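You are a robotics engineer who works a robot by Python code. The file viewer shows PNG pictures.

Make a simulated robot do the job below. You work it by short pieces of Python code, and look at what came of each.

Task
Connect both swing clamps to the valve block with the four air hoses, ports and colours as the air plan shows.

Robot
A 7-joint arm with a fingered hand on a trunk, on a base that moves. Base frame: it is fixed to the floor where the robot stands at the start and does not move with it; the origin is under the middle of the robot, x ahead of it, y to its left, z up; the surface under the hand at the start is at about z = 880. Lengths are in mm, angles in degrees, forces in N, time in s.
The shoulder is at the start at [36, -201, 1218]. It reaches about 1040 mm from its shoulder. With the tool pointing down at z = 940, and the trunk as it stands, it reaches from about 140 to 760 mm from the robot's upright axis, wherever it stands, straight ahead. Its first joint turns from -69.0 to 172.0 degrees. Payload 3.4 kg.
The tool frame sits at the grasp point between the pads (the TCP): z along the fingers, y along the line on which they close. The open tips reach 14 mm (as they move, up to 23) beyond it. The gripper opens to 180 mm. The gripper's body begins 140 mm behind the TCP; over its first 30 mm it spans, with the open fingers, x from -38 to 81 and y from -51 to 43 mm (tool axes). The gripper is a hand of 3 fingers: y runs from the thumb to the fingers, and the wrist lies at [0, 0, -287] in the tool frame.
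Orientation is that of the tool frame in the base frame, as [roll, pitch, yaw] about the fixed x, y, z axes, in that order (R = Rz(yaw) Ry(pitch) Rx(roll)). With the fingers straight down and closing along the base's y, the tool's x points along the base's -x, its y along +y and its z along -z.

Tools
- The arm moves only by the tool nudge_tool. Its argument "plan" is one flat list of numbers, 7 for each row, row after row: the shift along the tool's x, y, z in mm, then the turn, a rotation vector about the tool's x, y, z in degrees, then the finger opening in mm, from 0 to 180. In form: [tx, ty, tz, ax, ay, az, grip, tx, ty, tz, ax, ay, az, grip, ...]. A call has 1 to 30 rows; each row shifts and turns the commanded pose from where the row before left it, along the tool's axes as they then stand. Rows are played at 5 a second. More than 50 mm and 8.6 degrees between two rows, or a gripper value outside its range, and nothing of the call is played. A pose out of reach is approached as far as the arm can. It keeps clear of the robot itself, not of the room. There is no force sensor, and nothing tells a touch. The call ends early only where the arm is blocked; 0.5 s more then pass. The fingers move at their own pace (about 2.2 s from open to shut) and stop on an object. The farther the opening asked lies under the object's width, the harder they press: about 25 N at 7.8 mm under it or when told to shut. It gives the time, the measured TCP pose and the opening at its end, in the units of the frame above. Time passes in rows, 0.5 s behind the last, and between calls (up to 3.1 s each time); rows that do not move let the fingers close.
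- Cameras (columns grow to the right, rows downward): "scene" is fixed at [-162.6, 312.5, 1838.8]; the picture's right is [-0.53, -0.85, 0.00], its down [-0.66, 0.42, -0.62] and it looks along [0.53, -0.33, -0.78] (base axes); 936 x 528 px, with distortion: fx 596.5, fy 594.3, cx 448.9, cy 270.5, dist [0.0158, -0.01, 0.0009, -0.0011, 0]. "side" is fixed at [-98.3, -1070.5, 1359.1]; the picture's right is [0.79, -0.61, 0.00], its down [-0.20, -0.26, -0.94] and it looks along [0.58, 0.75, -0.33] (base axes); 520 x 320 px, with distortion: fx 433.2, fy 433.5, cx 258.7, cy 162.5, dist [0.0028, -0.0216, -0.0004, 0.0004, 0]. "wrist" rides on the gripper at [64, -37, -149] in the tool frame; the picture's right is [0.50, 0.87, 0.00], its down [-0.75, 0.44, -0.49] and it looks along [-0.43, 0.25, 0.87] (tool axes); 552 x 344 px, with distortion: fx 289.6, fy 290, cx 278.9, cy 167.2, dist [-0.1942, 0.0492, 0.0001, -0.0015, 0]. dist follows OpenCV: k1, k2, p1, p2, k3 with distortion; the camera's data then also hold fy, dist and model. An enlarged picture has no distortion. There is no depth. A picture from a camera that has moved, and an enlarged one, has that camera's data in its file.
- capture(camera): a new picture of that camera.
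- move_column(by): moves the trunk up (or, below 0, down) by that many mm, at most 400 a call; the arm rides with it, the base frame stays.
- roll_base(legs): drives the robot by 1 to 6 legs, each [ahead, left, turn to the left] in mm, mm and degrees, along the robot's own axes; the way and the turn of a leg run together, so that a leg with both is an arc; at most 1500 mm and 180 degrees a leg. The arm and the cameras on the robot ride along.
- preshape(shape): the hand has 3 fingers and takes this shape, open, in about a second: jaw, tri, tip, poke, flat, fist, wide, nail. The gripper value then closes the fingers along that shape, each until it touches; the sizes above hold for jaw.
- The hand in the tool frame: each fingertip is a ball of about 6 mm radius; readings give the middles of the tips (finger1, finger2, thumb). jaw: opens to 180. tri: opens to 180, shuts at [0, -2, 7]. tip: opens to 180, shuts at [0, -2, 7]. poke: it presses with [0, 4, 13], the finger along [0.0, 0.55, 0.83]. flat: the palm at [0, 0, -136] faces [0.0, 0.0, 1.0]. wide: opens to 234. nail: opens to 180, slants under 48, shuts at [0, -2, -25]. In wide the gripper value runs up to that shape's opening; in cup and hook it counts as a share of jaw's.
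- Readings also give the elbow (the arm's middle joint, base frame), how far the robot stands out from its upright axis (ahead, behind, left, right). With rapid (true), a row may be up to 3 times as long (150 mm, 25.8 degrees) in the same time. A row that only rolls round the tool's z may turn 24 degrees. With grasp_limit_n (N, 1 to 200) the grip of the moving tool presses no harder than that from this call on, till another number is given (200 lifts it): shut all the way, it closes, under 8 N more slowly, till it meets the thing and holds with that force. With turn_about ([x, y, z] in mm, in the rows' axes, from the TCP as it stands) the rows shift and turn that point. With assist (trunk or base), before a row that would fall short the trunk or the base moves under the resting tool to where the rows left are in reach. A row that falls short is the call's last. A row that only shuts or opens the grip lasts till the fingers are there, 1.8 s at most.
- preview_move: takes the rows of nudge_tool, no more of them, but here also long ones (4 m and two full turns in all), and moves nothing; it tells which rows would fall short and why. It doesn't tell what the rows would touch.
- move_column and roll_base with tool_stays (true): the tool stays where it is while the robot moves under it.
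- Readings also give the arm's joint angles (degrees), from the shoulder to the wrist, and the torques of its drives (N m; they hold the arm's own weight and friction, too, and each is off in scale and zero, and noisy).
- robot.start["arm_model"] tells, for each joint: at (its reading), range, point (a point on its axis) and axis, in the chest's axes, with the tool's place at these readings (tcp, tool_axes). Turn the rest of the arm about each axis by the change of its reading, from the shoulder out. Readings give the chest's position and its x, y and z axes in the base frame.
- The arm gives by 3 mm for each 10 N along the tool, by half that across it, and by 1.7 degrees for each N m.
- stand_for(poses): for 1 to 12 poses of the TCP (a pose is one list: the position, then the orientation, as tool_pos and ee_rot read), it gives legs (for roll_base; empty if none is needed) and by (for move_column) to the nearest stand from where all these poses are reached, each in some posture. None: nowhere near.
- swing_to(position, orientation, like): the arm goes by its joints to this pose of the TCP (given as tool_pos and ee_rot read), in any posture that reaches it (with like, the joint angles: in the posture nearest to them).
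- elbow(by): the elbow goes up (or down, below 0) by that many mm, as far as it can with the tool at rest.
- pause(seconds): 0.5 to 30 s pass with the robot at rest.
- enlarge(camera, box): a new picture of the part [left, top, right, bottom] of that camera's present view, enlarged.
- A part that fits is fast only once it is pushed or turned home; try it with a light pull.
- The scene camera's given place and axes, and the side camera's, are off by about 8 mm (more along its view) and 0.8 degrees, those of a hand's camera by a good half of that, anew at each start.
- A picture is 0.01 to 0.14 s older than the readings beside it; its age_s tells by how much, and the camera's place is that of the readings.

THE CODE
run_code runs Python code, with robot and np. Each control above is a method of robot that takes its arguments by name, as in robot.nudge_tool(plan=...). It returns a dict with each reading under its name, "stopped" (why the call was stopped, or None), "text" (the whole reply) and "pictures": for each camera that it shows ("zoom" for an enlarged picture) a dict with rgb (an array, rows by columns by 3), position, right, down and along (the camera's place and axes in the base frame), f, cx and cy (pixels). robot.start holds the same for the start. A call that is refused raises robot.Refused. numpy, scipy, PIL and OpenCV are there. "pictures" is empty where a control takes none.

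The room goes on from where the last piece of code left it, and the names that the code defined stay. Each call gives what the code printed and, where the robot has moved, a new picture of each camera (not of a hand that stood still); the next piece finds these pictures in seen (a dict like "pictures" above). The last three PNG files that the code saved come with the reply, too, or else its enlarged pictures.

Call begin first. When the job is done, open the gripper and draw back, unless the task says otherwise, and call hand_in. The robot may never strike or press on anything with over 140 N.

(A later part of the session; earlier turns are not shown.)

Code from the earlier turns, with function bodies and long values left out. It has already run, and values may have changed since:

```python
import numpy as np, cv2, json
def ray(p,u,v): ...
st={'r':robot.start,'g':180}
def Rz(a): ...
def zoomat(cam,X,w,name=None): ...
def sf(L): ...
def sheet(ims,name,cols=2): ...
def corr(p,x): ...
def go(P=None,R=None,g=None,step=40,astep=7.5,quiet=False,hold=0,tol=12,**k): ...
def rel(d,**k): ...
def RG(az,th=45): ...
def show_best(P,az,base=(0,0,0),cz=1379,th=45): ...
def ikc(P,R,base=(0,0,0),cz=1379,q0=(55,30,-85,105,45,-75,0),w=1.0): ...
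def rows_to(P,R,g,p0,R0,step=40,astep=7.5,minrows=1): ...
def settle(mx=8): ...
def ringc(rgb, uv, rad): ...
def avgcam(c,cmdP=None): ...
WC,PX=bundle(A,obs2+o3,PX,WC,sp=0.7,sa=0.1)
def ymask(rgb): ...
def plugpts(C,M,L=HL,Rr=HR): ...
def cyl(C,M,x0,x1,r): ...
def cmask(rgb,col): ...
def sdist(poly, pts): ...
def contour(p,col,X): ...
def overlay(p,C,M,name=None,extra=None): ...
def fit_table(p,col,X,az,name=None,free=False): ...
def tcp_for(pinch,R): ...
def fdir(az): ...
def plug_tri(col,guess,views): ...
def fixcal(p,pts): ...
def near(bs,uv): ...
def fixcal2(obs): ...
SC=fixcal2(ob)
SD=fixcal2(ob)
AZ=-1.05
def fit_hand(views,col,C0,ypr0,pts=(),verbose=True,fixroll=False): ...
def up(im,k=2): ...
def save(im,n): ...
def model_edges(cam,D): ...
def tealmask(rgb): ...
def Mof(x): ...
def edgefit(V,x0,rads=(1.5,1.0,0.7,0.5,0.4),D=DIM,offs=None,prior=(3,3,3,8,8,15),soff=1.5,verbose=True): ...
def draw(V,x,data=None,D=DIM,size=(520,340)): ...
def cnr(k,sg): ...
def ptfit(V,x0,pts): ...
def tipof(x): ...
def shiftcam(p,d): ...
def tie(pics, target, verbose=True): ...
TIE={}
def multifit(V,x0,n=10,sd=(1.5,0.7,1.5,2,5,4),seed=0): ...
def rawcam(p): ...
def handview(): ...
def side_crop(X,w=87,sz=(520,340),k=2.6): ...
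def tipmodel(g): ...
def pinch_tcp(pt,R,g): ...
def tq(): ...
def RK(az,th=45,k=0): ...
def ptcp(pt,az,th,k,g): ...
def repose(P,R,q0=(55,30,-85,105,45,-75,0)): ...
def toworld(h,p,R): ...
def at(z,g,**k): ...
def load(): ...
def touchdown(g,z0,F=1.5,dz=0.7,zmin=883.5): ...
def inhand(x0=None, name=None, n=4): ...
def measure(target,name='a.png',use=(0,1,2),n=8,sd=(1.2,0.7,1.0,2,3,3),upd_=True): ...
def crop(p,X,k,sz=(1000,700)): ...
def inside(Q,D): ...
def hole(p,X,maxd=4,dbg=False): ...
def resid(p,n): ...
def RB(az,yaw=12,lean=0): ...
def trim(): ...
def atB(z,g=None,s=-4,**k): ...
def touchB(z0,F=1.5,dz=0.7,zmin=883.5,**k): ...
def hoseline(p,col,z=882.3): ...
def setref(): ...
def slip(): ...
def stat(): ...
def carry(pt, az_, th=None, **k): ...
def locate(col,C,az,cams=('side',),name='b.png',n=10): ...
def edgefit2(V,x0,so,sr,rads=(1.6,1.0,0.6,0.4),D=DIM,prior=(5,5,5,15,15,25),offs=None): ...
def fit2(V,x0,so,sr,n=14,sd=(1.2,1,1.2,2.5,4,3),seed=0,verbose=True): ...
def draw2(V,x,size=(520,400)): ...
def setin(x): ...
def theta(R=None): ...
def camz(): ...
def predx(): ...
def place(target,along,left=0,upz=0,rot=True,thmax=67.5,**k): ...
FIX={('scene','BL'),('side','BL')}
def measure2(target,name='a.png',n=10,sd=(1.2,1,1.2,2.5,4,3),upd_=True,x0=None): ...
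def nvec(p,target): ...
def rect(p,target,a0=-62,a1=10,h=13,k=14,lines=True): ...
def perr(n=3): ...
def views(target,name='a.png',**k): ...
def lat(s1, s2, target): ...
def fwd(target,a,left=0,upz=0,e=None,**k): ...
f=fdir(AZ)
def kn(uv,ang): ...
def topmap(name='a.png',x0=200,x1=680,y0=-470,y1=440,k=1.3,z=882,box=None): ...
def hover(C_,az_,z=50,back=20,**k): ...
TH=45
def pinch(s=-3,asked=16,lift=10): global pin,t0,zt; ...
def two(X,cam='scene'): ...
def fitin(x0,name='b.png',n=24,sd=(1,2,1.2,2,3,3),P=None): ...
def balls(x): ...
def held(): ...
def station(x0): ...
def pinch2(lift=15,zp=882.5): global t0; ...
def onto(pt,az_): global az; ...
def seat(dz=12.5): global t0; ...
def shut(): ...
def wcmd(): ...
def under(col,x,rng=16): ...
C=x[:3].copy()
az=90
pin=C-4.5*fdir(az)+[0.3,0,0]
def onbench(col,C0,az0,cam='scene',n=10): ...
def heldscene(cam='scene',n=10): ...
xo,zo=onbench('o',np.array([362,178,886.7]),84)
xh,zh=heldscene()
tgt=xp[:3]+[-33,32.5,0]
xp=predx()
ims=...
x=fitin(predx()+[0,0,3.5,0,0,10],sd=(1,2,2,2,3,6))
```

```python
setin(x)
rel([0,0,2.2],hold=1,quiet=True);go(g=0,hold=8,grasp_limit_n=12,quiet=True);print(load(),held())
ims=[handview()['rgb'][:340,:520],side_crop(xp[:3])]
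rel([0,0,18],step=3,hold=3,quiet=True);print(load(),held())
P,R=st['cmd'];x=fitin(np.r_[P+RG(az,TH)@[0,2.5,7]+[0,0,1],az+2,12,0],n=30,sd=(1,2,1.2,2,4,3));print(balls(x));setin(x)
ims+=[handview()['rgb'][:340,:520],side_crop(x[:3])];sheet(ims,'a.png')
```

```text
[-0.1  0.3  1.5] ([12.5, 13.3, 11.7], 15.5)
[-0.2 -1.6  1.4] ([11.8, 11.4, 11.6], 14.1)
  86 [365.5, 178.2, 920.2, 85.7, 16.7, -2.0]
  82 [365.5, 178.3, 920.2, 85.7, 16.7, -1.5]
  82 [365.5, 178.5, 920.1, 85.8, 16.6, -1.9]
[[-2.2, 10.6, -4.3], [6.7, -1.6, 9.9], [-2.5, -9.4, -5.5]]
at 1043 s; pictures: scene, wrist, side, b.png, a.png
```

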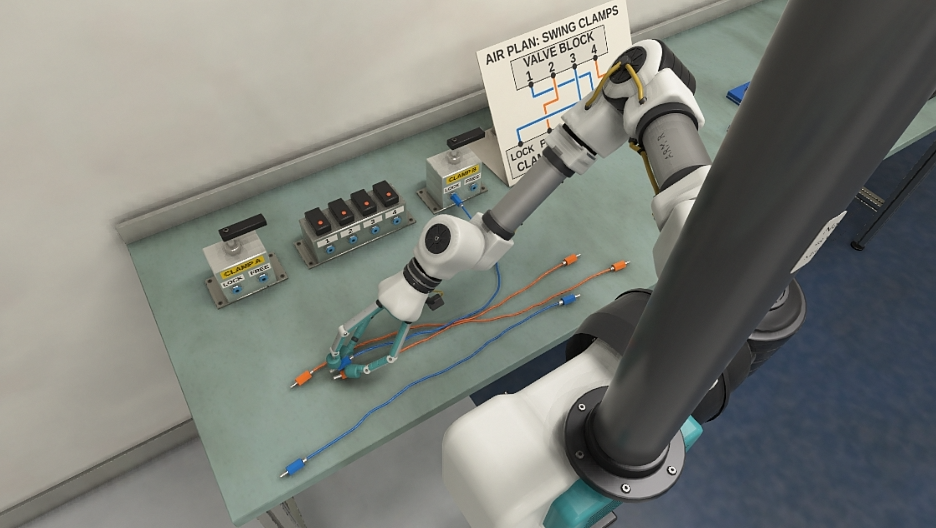

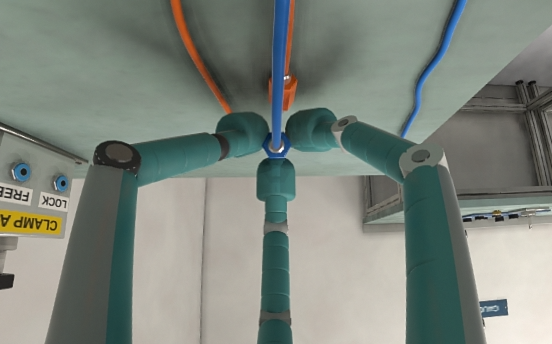

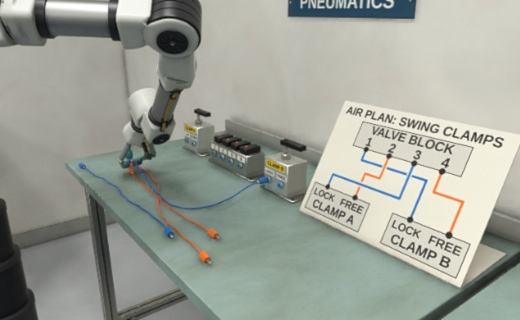

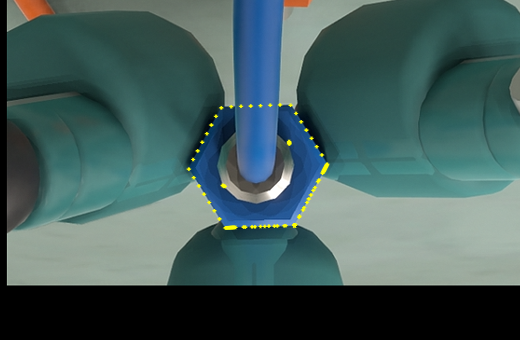

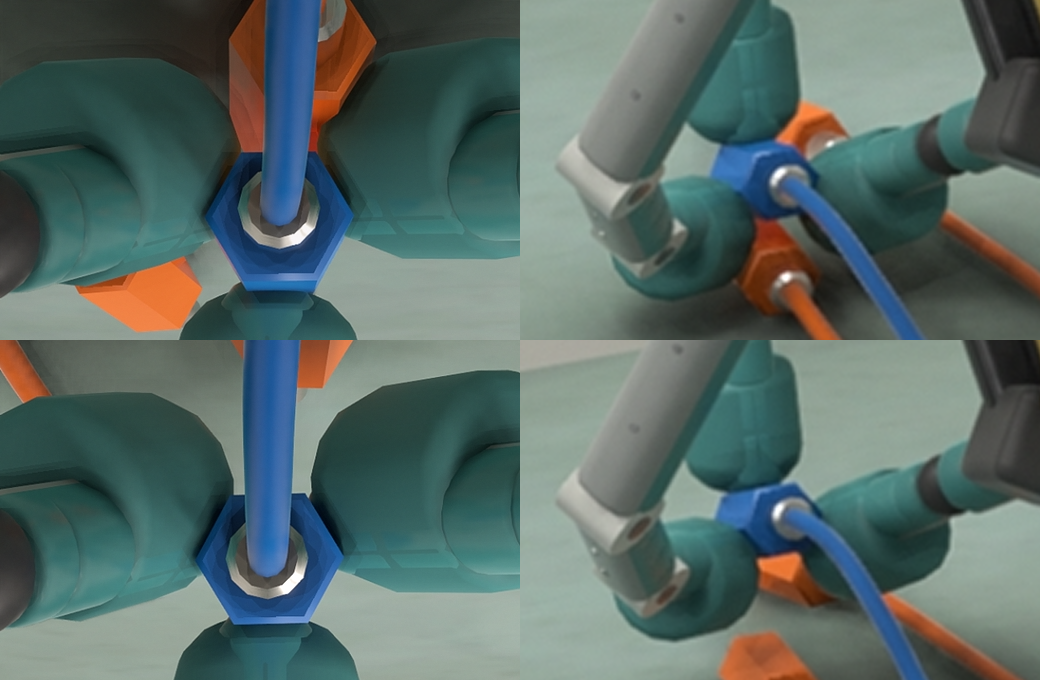

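```python
def tieport(n):
    for cam,cc,w in (('scene',SC,156),('side',SD,87)):
        z=corr(zoomat(cam,PX[n]-20*fdir(AZ),w),cc);q=hole(z,PX[n])
        if q is None: print(n,cam,'not seen');continue
        o,d=ray(z,*q);v=PX[n]-o;TIE[cam,n]=v-d*(v@d);FIX.add((cam,n));print(n,cam,TIE[cam,n].round(1))
for n in ('V1','V2','V3','V4','AL','AF','BF'): tieport(n)
def carry2(c,az_,th,**k):
    R=RK(az_,th,1);k.setdefault('step',10);k.setdefault('astep',3);k.setdefault('quiet',True)
    r=go(np.array(c,float)-R@st['inC'],R,**k);print(np.round(c),az_,held(),np.round(r['joint angles']).tolist(),round(camz()));return r
carry2([400,165,925],65,52);carry2([440,135,925],40,57);carry2([485,105,925],15,60)
place('V1',-45,step=8);settle();print(held(),theta(),camz())
```

```text
V1 scene [ 0.6 -0.1  0.6]
V1 side [ 1.5 -1.3 -1.2]
V2 scene [ 0.6 -0.3  0.6]
V2 side [ 1.1 -1.  -0.8]
V3 scene [ 0.7 -0.1  0.6]
V3 side [ 0.7 -0.6 -0.5]
V4 scene [0.7 0.1 0.6]
V4 side [ 0.4 -0.4 -0.3]
AL scene not seen
AL side not seen
AF scene not seen
AF side [ 2.5 -1.9 -1.8]
BF scene [1.2 0.4 0.7]
BF side [-0.1  0.3  0.3]
[400 165 925] 65 ([11.8, 11.6, 11.6], 14.5) [83.0, 44.0, -134.0, 118.0, -26.0, -18.0, 37.0] 963
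[440 135 925] 40 ([11.8, 11.6, 12.3], 14.4) [71.0, 45.0, -126.0, 122.0, -26.0, -46.0, 42.0] 948
[485 105 925] 15 ([11.8, 11.6, 11.6], 14.6) [63.0, 36.0, -120.0, 120.0, -20.0, -75.0, 48.0] 939
at [527.5  85.6 924.8] err [-2.7 -0.9  1.7] [-0.1  0.3  0.2] q [  59.   28. -113.  111.  -12.  -88.   52.] gap 14.0
  rest 1 [527.6  85.3 924.5] err [-2.6 -1.2  1.4] [-0.1  0.4  0.2] tq [18.79, -0.03, 7.47, 4.78, -1.08, -0.19, -0.02]
([11.8, 11.6, 11.5], 13.0) 61.68262725754189 928.5870936289069
at 1059 s; pictures: scene, wrist, side, 1483_zoom.png, 1485_zoom.png, 1487_zoom.png
```

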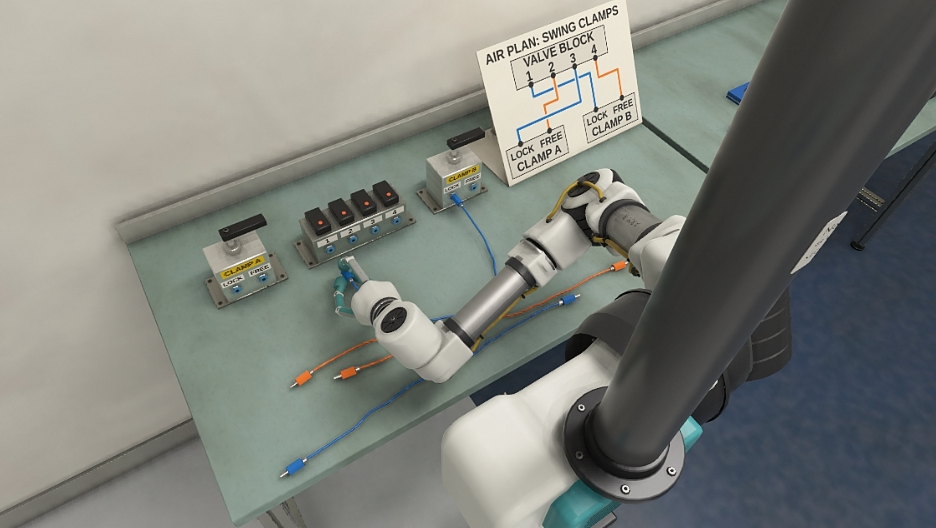

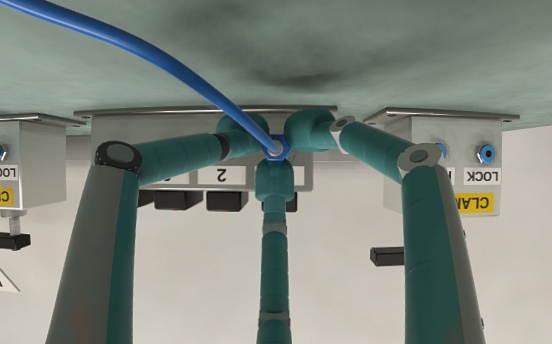

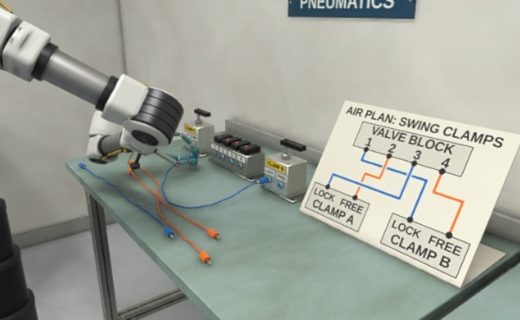

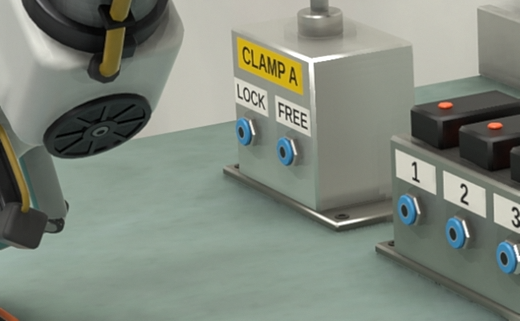

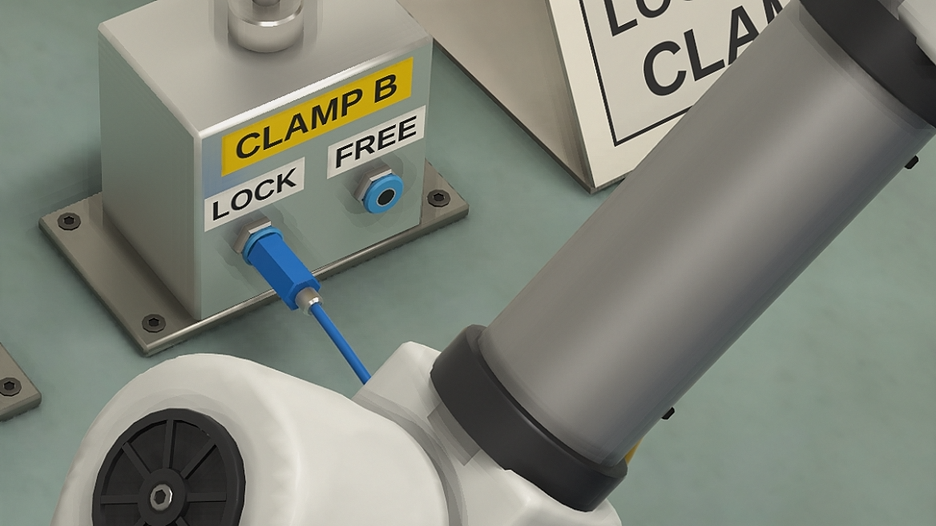

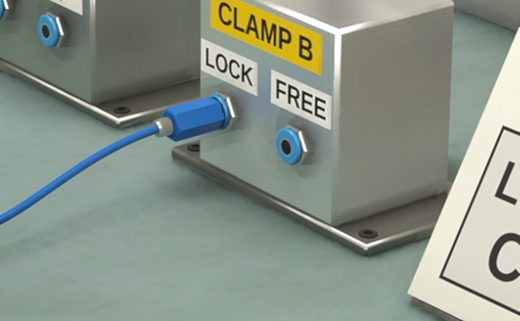

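```python
x=fitin(predx(),n=30,sd=(1,1.5,1.2,3,3,6));print(balls(x));setin(x)
place('V1',-10,step=6);settle()
views('V1');print(predx(),theta())
```

```text
65 [535.5, 86.7, 920.9, 0.0, -0.6, 0.5]
  62 [540.4, 87.8, 919.9, -2.9, -0.5, -18.8]
  61 [535.5, 85.5, 921.4, -1.8, -3.2, -1.0]
[[-2.1, 9.8, -6.1], [6.7, -3.1, 8.7], [-2.4, -10.3, -6.1]]
at [564.3  84.8 922.6] err [-0.9 -0.5  0.7] [ 0.1 -0.2  0.3] q [  61.   27. -112.  106.  -10.  -84.   52.] gap 13.0
  rest 1 [564.5  84.4 922.4] err [-0.7 -0.9  0.5] [ 0.1 -0.2  0.3] tq [19.85, 0.04, 7.92, 4.06, -1.03, -0.19, 0.02]
[570.4  85.5 919.6  -1.1   0.    0.5] 61.04798961398386
at 1064 s; pictures: scene, wrist, side, b.png, a.png
```

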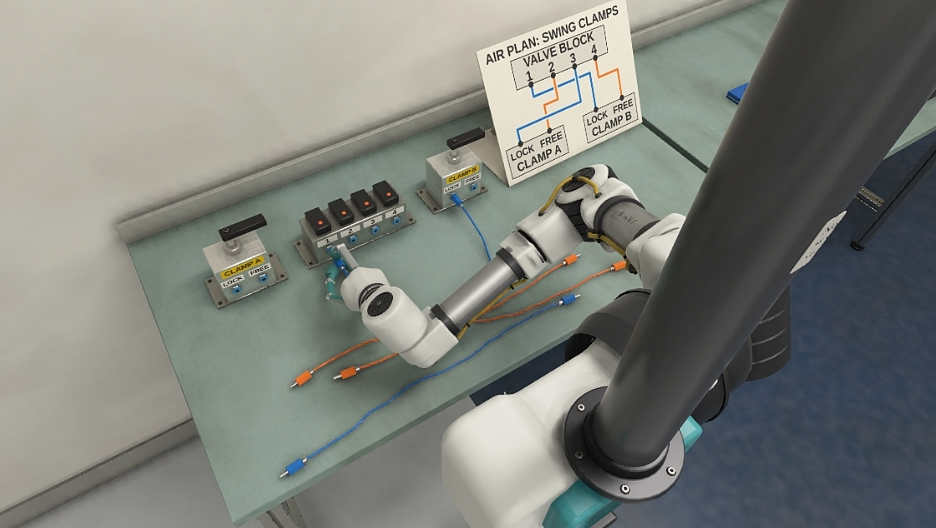

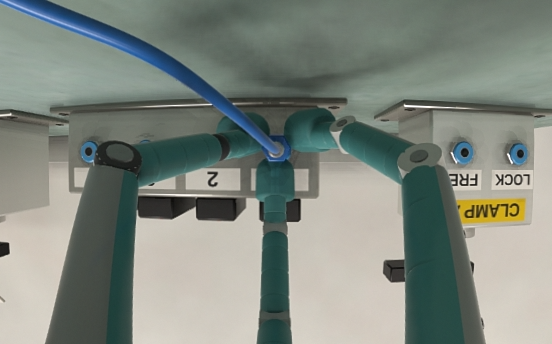

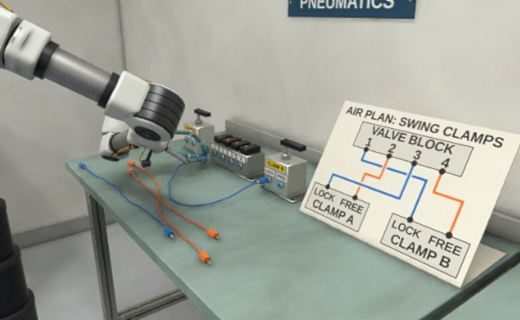

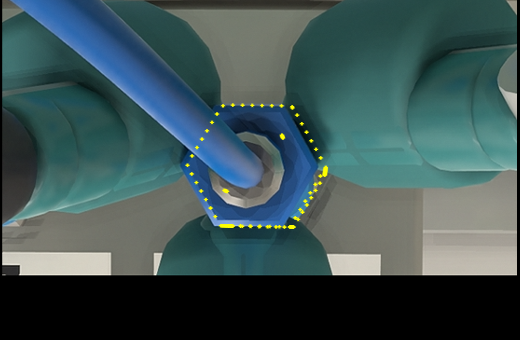

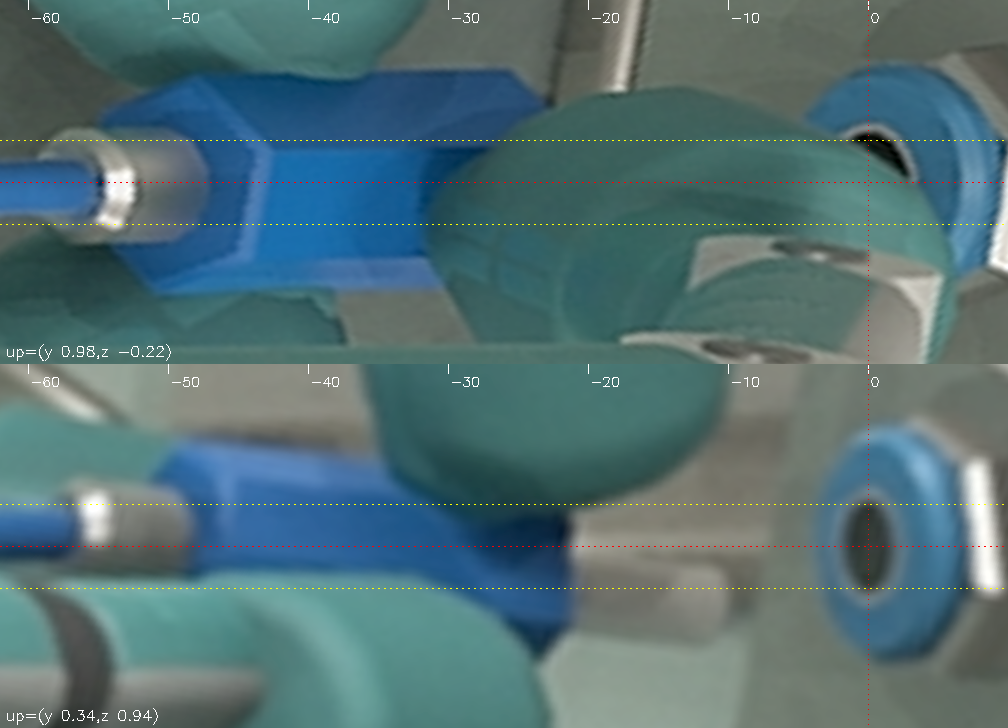

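```python
def setobs(target,a,tip,tail,L=43,roll=0):
    # readings (scene, side) across the port's axis, at the pin's tip and at the ferrule
    T=PX[target]+a*fdir(AZ)+lat(*tip,target);B=PX[target]+(a-L)*fdir(AZ)+lat(*tail,target);d=(T-B)/np.linalg.norm(T-B)
    x=np.r_[T-26*d,np.degrees(np.arctan2(d[1],d[0])),-np.degrees(np.arcsin(d[2])),roll];setin(x)
    print('tip',Rz(-AZ)@(T-PX[target]),'yaw err',round(x[3]-AZ,1),'nose down',round(x[4],1));return x
setobs('V1',-10.7,(0.5,-4.3),(-0.3,0.8))
place('V1',-9,step=3,thmax=68,quiet=True,hold=2);place('V1',-4,step=1.5,rot=False,quiet=True,hold=3);settle()
views('V1');print(theta(),camz())
```

```text
tip [-10.7  -0.5  -4.4] yaw err -0.5 nose down 7.0
  rest 1 [568.6  84.1 923.3] err [-2.7 -1.4  0.7] [ 0.1 -0.  -0.2] tq [19.55, -0.09, 7.66, 4.29, -1.0, -0.27, 0.02]
68.00001764246642 909.615027910675
at 1071 s; pictures: scene, wrist, side, a.png
```

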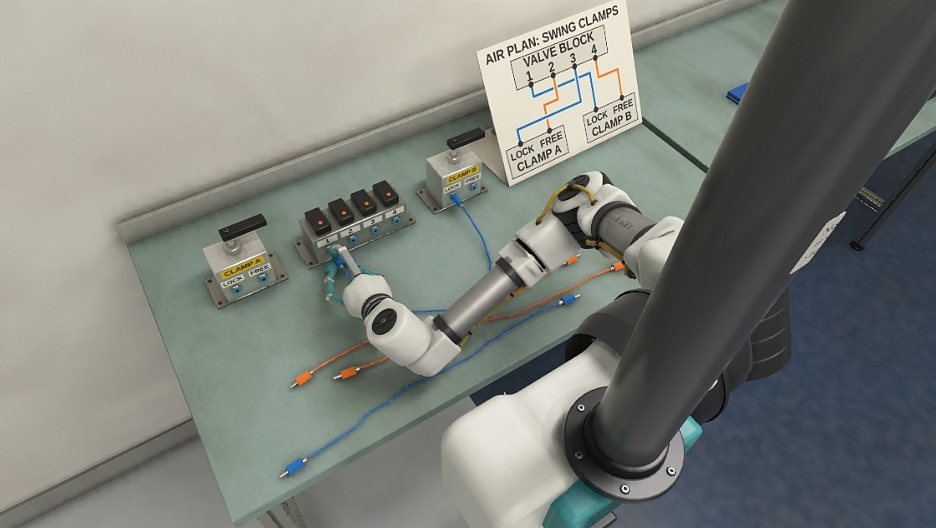

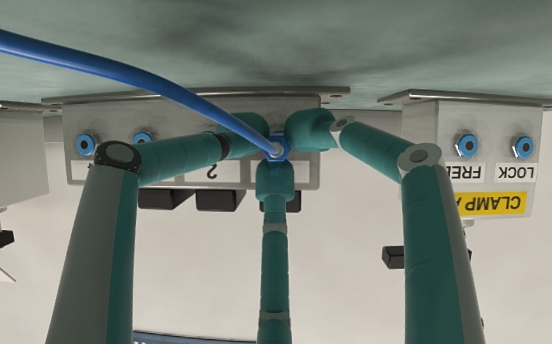

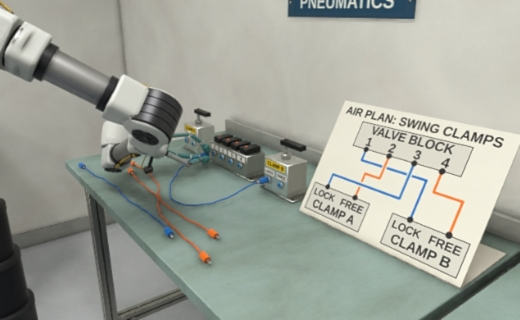

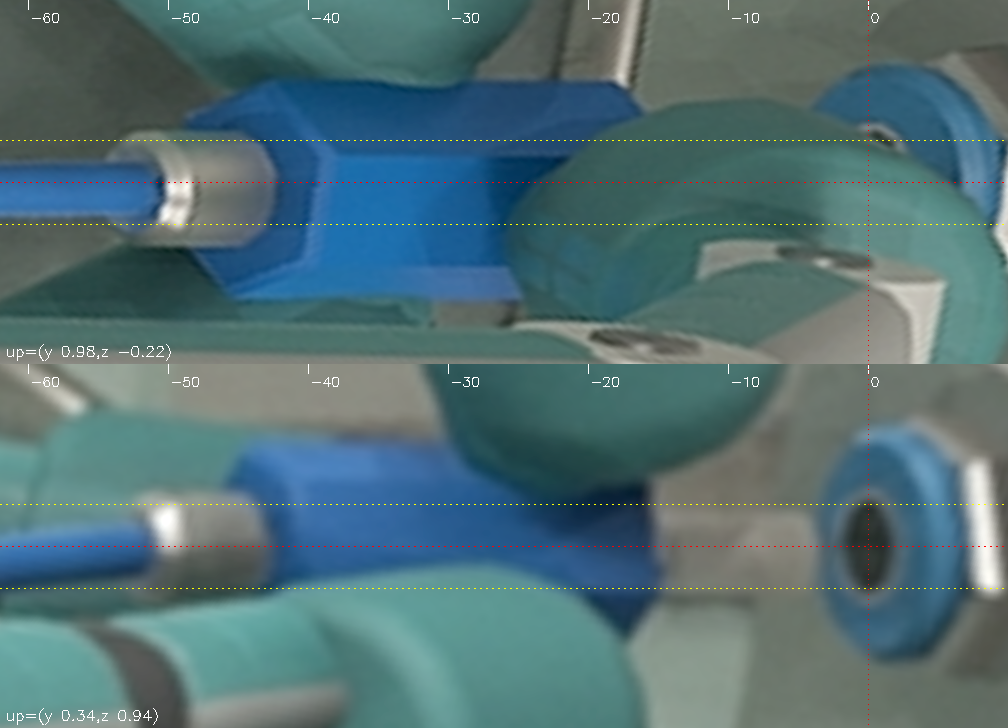

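```python
T='V1'
rel(lat(0.9,1.0,T)+2.5*f,hold=3,quiet=True,step=1.5);t0=tq();ims=views(T,None,a0=-52,k=10)
for d in (3,2.5):
    rel(d*f,hold=3,quiet=True,step=1);print(load(),held());ims+=views(T,None,a0=-52,k=10)
    if np.linalg.norm(load())>2.2: break
sheet(ims,'a.png',2)
```

```text
[-0.6  0.   0.2] ([11.8, 11.6, 11.8], 13.0)
[-2.6 -0.3 -0.1] ([11.8, 11.6, 11.7], 13.6)
at 1076 s; pictures: scene, wrist, side, a.png
```

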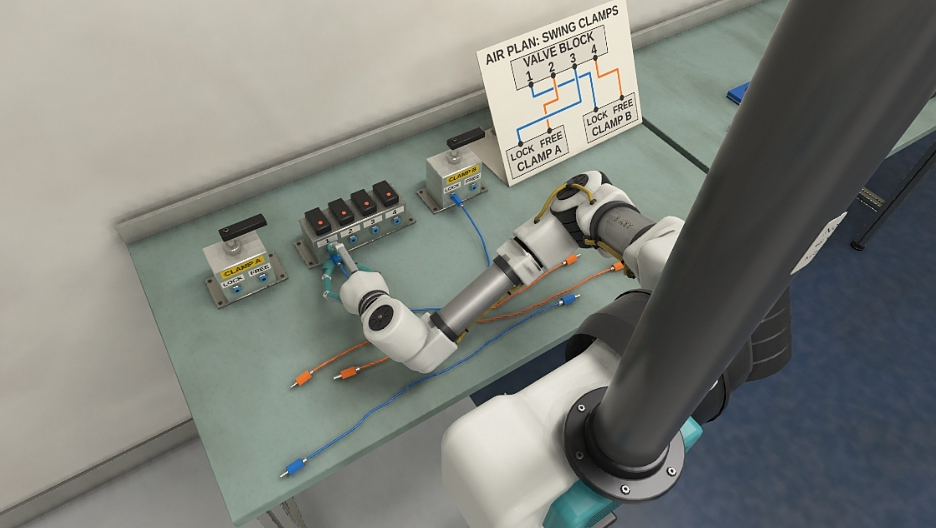

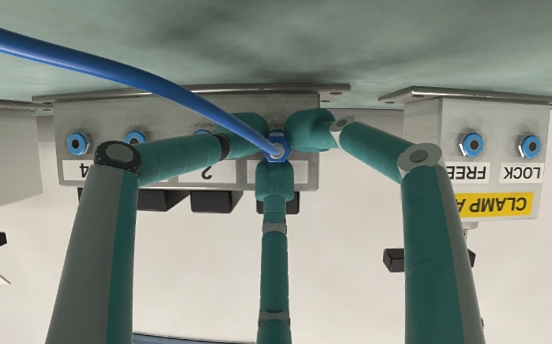

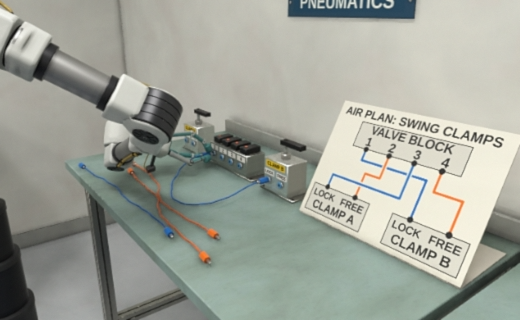

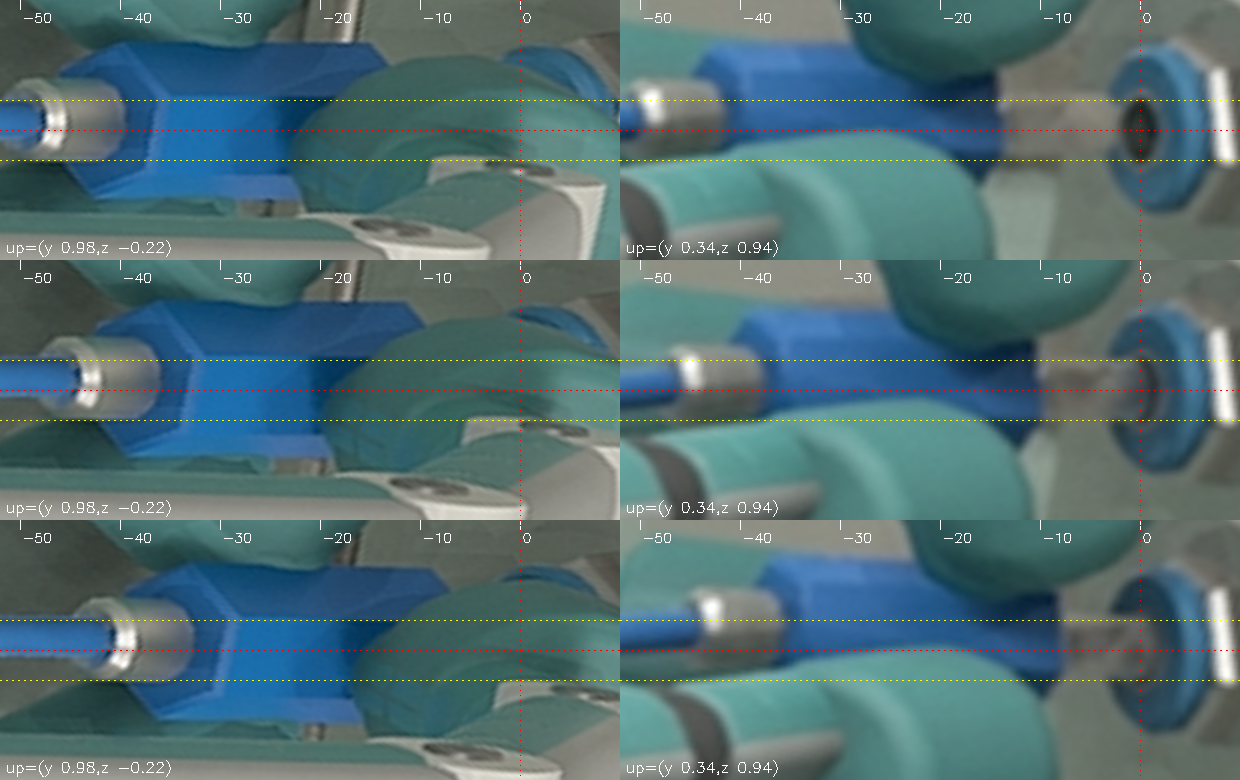

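```python
def glint(T,i=1):
    im=rect(st['V2'][i],T,a0=-62,a1=-20,h=9,k=10,lines=False).astype(float).min(2);im=cv2.GaussianBlur(im,(0,0),8)
    v,u=np.unravel_index(im.argmax(),im.shape);return round(-62+u/10,1),round(9-v/10,1)
def push(T,steps,Fmax=24,show=True):
    ims=[]
    for d in steps:
        rel(Rz(AZ)@np.array(d,float),hold=3,quiet=True,step=1.2);L=load();v=views(T,None,a0=-52,k=10)
        print(d,L,st['r']['finger_gap'],'glint',glint(T,0),glint(T,1));ims+=v
        if np.linalg.norm(L)>Fmax: break
    if show: sheet(ims[-8:],'a.png',2)
rel([1.5,-0.5,-0.9],hold=3,quiet=True,grasp_limit_n=22)
push(T,[(2,0,-0.5),(2,0,-0.4),(2,0,-0.3),(2,0,-0.3),(2,0,0),(2,0,0)])
```

```text
(2, 0, -0.5) [-4.6  0.6  2.1] 15.7 glint (np.float64(-37.8), np.float64(0.7)) (np.float64(-41.3), np.float64(4.4))
(2, 0, -0.4) [-5.5  1.   3.1] 15.7 glint (np.float64(-37.6), np.float64(0.5)) (np.float64(-40.5), np.float64(3.7))
(2, 0, -0.3) [-6.1  0.7  4.7] 15.7 glint (np.float64(-35.9), np.float64(0.7)) (np.float64(-38.4), np.float64(3.1))
(2, 0, -0.3) [-8.6 -0.1  5.9] 15.8 glint (np.float64(-35.1), np.float64(1.0)) (np.float64(-37.7), np.float64(2.9))
(2, 0, 0) [-10.7   0.3   6.4] 15.7 glint (np.float64(-34.5), np.float64(0.6)) (np.float64(-36.6), np.float64(2.7))
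(2, 0, 0) [-13.   -0.4   5.2] 15.8 glint (np.float64(-33.7), np.float64(0.5)) (np.float64(-36.1), np.float64(3.1))
at 1088 s; pictures: scene, wrist, side, a.png
```

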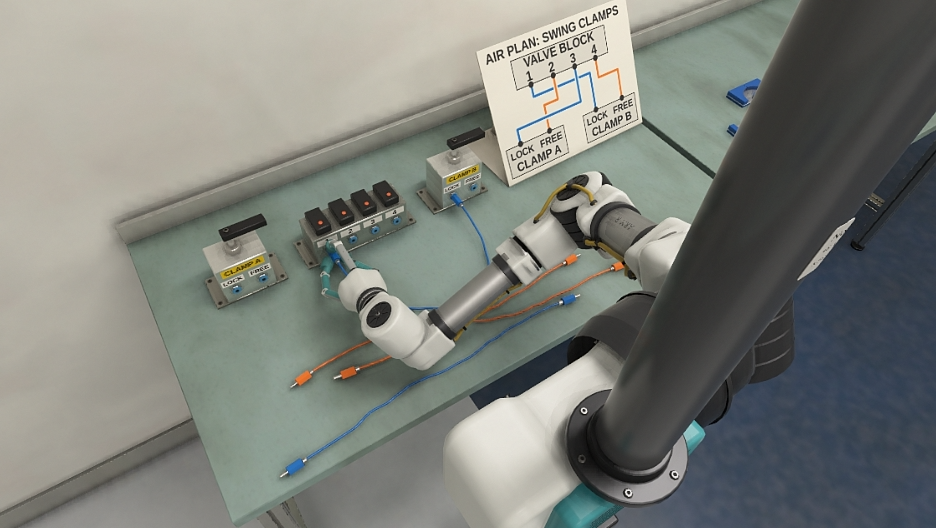

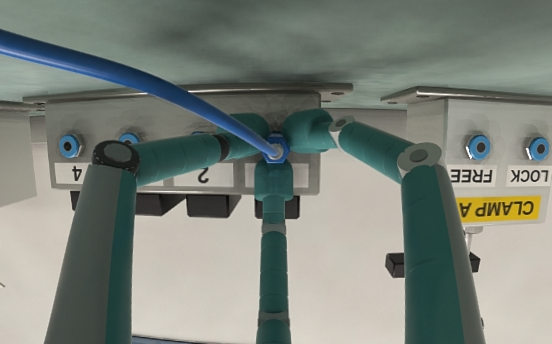

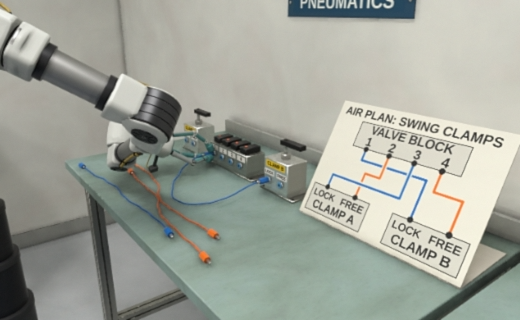

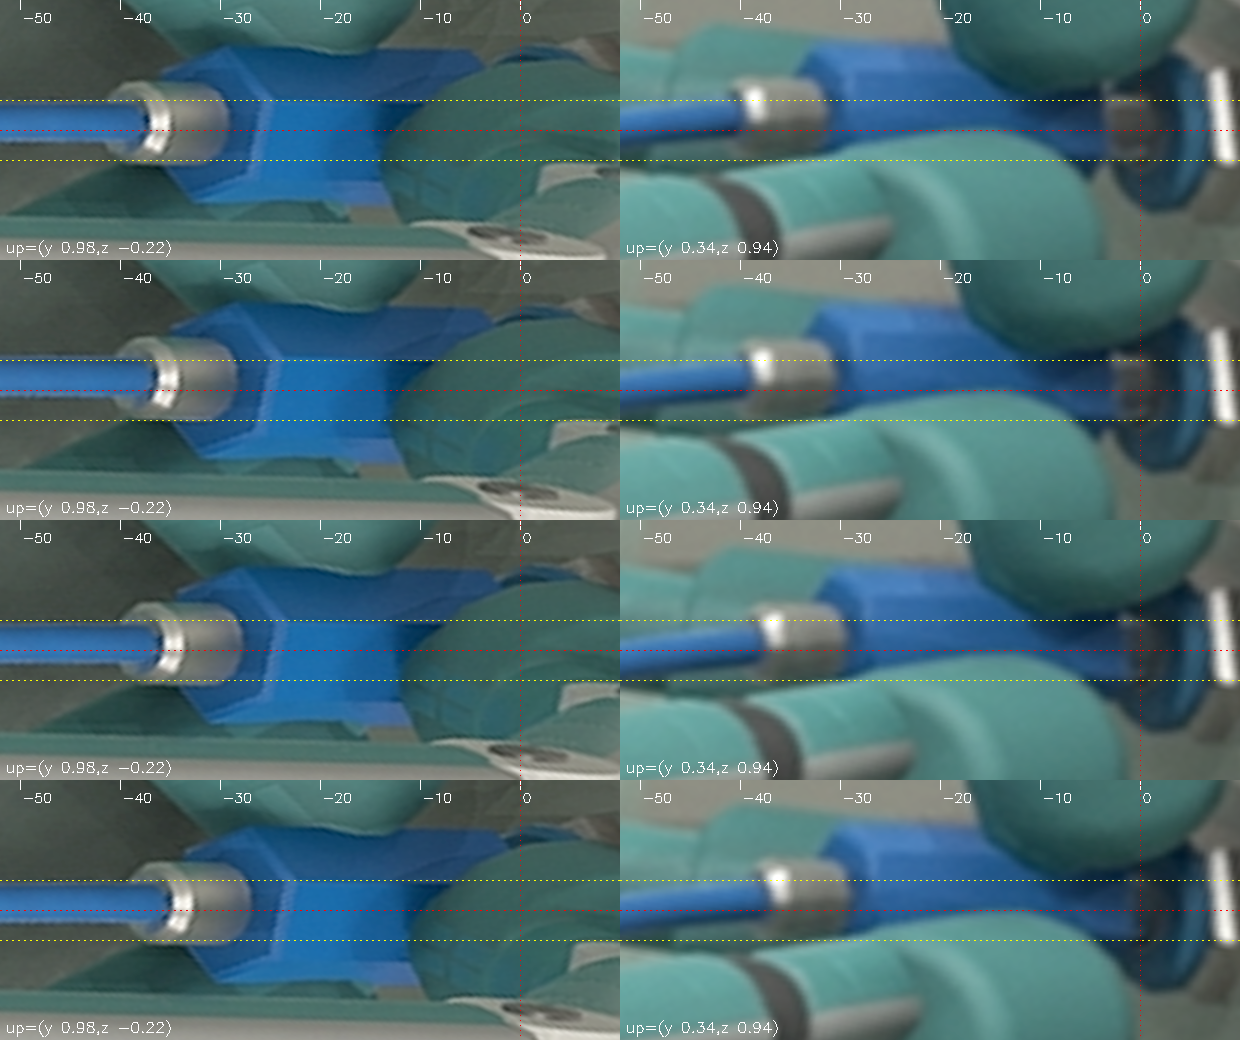

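```python
push(T,[(2,-0.3,0),(2,0,0),(2,0,0),(2,0,0),(2,0,0)],Fmax=20)
```

```text
(2, -0.3, 0) [-11.6   0.3   4.6] 15.8 glint (np.float64(-30.6), np.float64(0.1)) (np.float64(-32.7), np.float64(3.0))
(2, 0, 0) [-11.8   0.8   4.6] 15.7 glint (np.float64(-29.7), np.float64(-0.1)) (np.float64(-31.7), np.float64(2.9))
(2, 0, 0) [-15.7  -1.2   6.2] 16.2 glint (np.float64(-29.7), np.float64(0.2)) (np.float64(-31.7), np.float64(2.6))
(2, 0, 0) [-20.2  -2.8   6.2] 16.9 glint (np.float64(-29.8), np.float64(0.1)) (np.float64(-31.6), np.float64(2.5))
at 1094 s; pictures: scene, wrist, side, a.png
```

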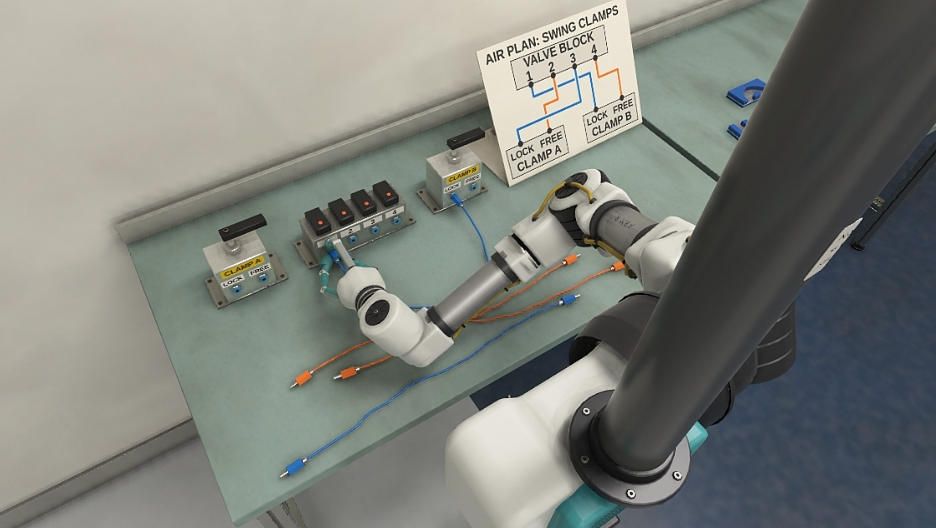

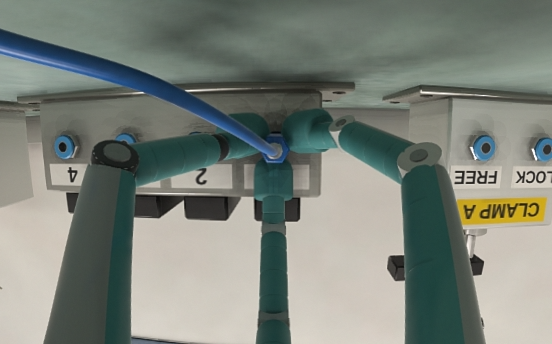

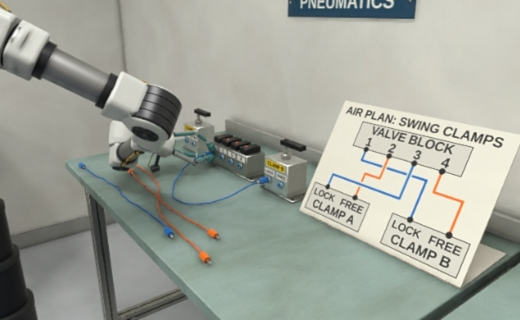

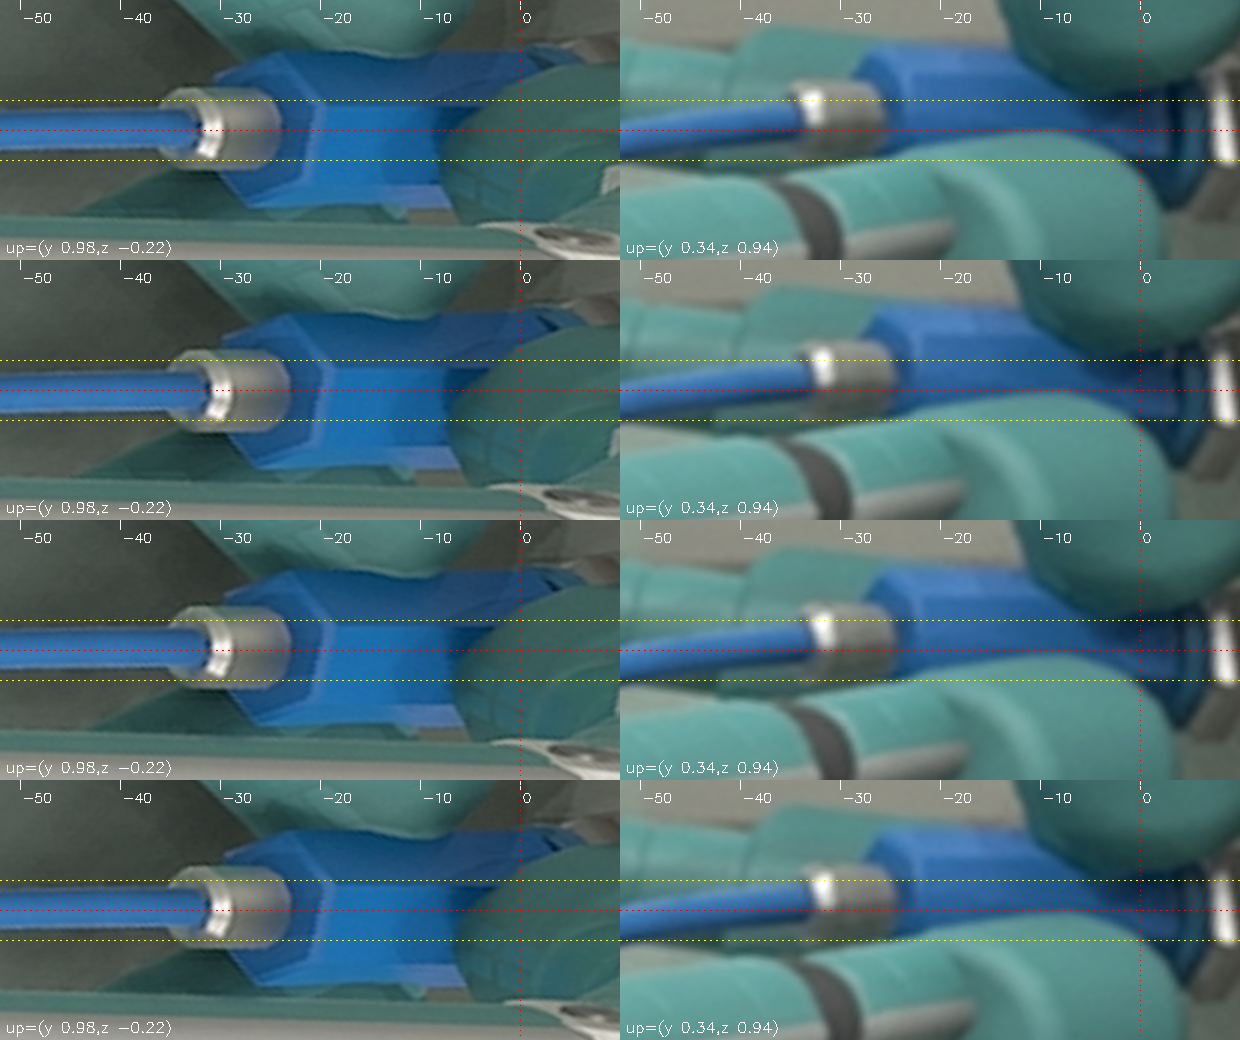

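```python
def pulltest(T):
    rel(Rz(AZ)@[-8,0,1.5],hold=2,quiet=True,step=2);tot=0
    for i in range(7):
        L=load()
        if L[0]>4.5: break
        rel(-2*f,hold=3,quiet=True)
    views(T,None);print('pull',load(),glint(T,0),glint(T,1))
    return glint(T,1)[0]
def release():
    rel(3*f,hold=2,quiet=True);print(load())
    go(g=27,hold=4,quiet=True)
    rel(-10*f,g=30,step=4,quiet=True,hold=1);print(load())
    rel(-12*f+[0,0,35],step=8,quiet=True);print(load())
    rel(-30*f+[0,0,55],step=15,hold=2)
g=pulltest(T)
if g>-33:
    release();views(T);topmap('b.png',box=[180,160,700,500])
```

```text
pull [5.2 0.9 0.8] (np.float64(-29.6), np.float64(-0.1)) (np.float64(-31.5), np.float64(2.6))
[-3.5  0.4  1.9]
[0.1 0.4 0.2]
[ 0.1  0.2 -0.1]
at [ 536.9   87.1 1013.6] err [-2.9  0.8  1.3] [-0.   0.1 -0.1] q [  64.   28. -111.  118.  -13.  -95.   50.] gap 31.4
at 1107 s; pictures: scene, wrist, side, a.png, b.png
```

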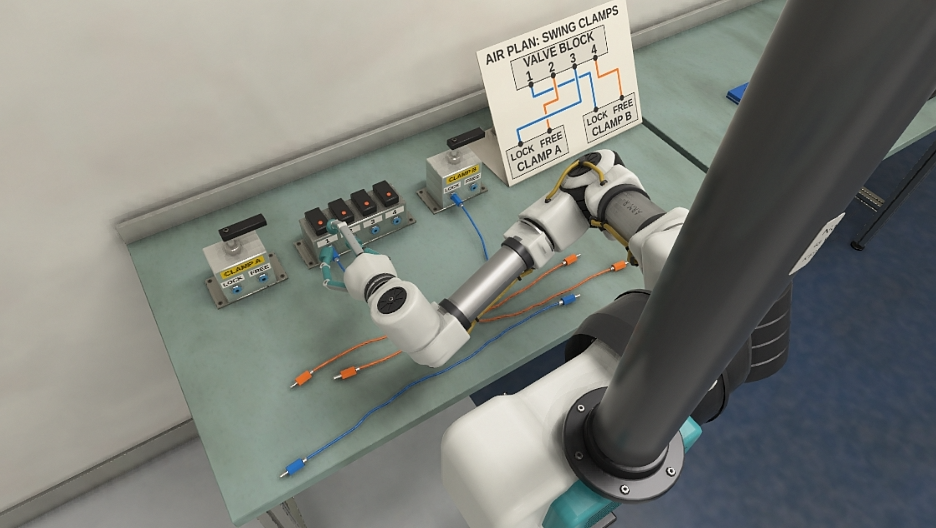

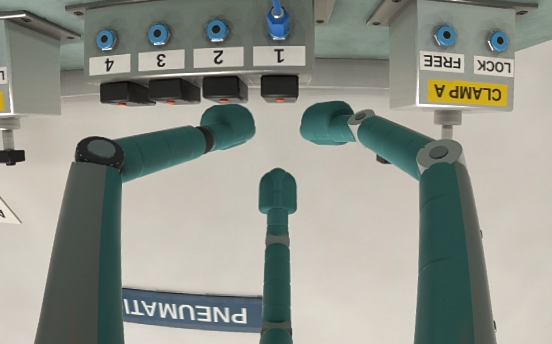

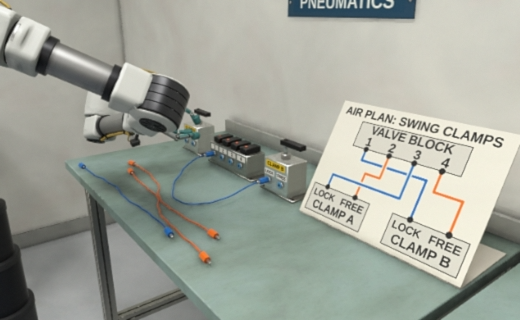

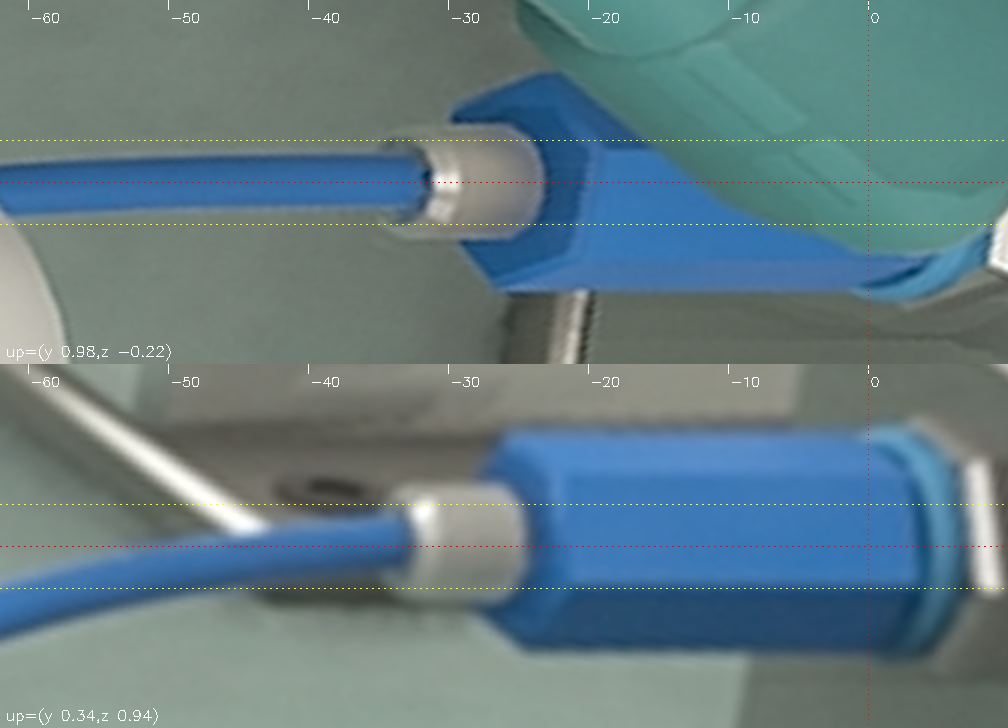

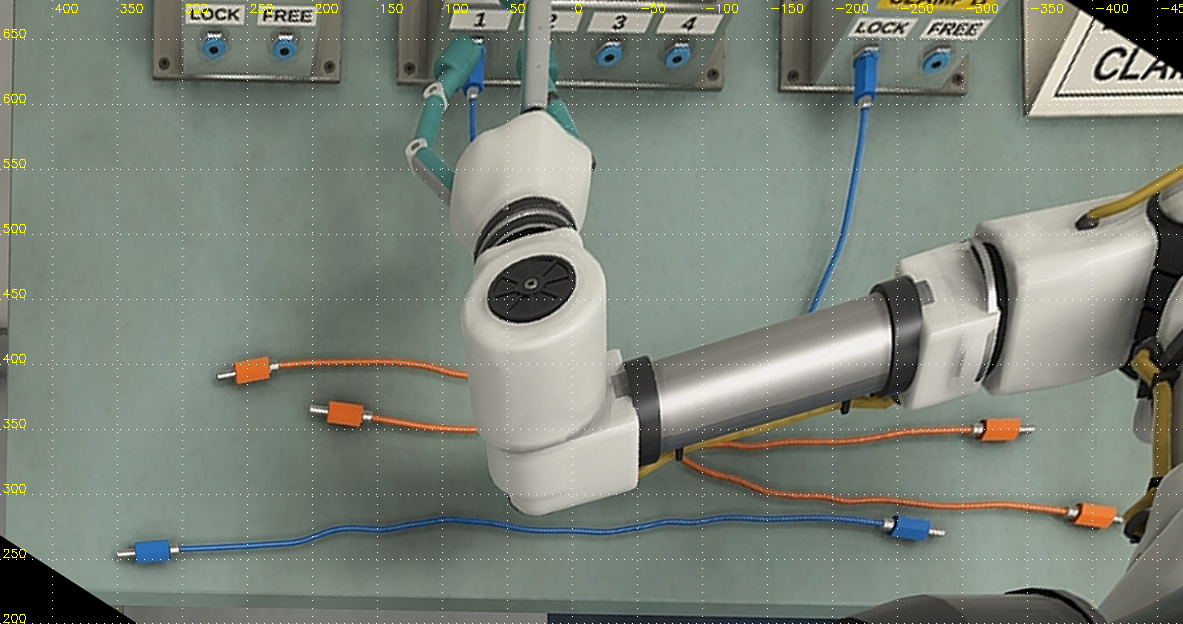

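```python
def approach(col,C0,az0,s=-4.2):
    global C,az,pin
    hover(C0,az0,step=25,grasp_limit_n=6);settle();trim()
    C,az=locate(col,np.array(C0,float),az0,cams=(),name=None,n=6)
    pin=C+s*fdir(az)
    at(905,26,step=8);at(891,24,step=4,hold=2);settle()
    x=station(np.r_[C,az,-1.3,0]);C=x[:3].copy();az=x[3];pin=C+s*fdir(az);return x
go([470,170,1010],RK(45,52,1),30)
go([400,220,985],RK(95,45,1),30)
x=approach('o',[396,247,886.6],103)
```

```text
at [ 469.   170.6 1011.6] err [-1.   0.6  1.6] [ 0.2  0.  -0.2] q [  81.   42. -119.  128.    3.  -44.   24.] gap 31.4
at [398.7 220.4 985.2] err [-1.3  0.4  0.2] [-0.1  0.1 -0.1] q [ 107.   25. -145.  112.   17.   11.   -0.] gap 31.4
at [399.  228.6 951.8] err [-0.9 -1.3  2.8] [-0.   0.1 -0.2] q [ 103.   20. -146.  103.   15.   20.   -4.] gap 31.4
  rest 1 [399.  228.7 951.6] err [-0.9 -1.2  2.6] [-0.   0.1 -0.2] tq [24.26, -0.43, 7.12, -1.26, 0.05, 0.37, -0.02]
plug [392.16, 249.74, 100.9] med res 0.1 474
located [392.1, 249.9, 886.7, 100.4, -2.1, 0.1] [148, 148, 147, 147]
  rest 1 [391.1 248.6 902.3] err [-1.5  1.4 -0. ] [0.  0.2 0.2] tq [24.17, -0.43, 7.29, -0.45, -0.07, 0.39, -0.01]
  135 [394.5, 245.7, 887.1, 100.2, -1.1, -0.4]
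  135 [394.5, 245.7, 887.2, 100.1, -1.1, -0.4]
  134 [394.5, 245.8, 887.1, 100.2, -1.1, -0.4]
[394.5, 245.6, 887.2, 100.4, -0.8, -0.2, -0.0, 0.0, 0.4, 2.3] [[0.3, 17.5, 2.9], [20.2, 2.5, 21.8], [0.7, -13.0, 4.4]]
at 1124 s; pictures: scene, wrist, side, a.png
```

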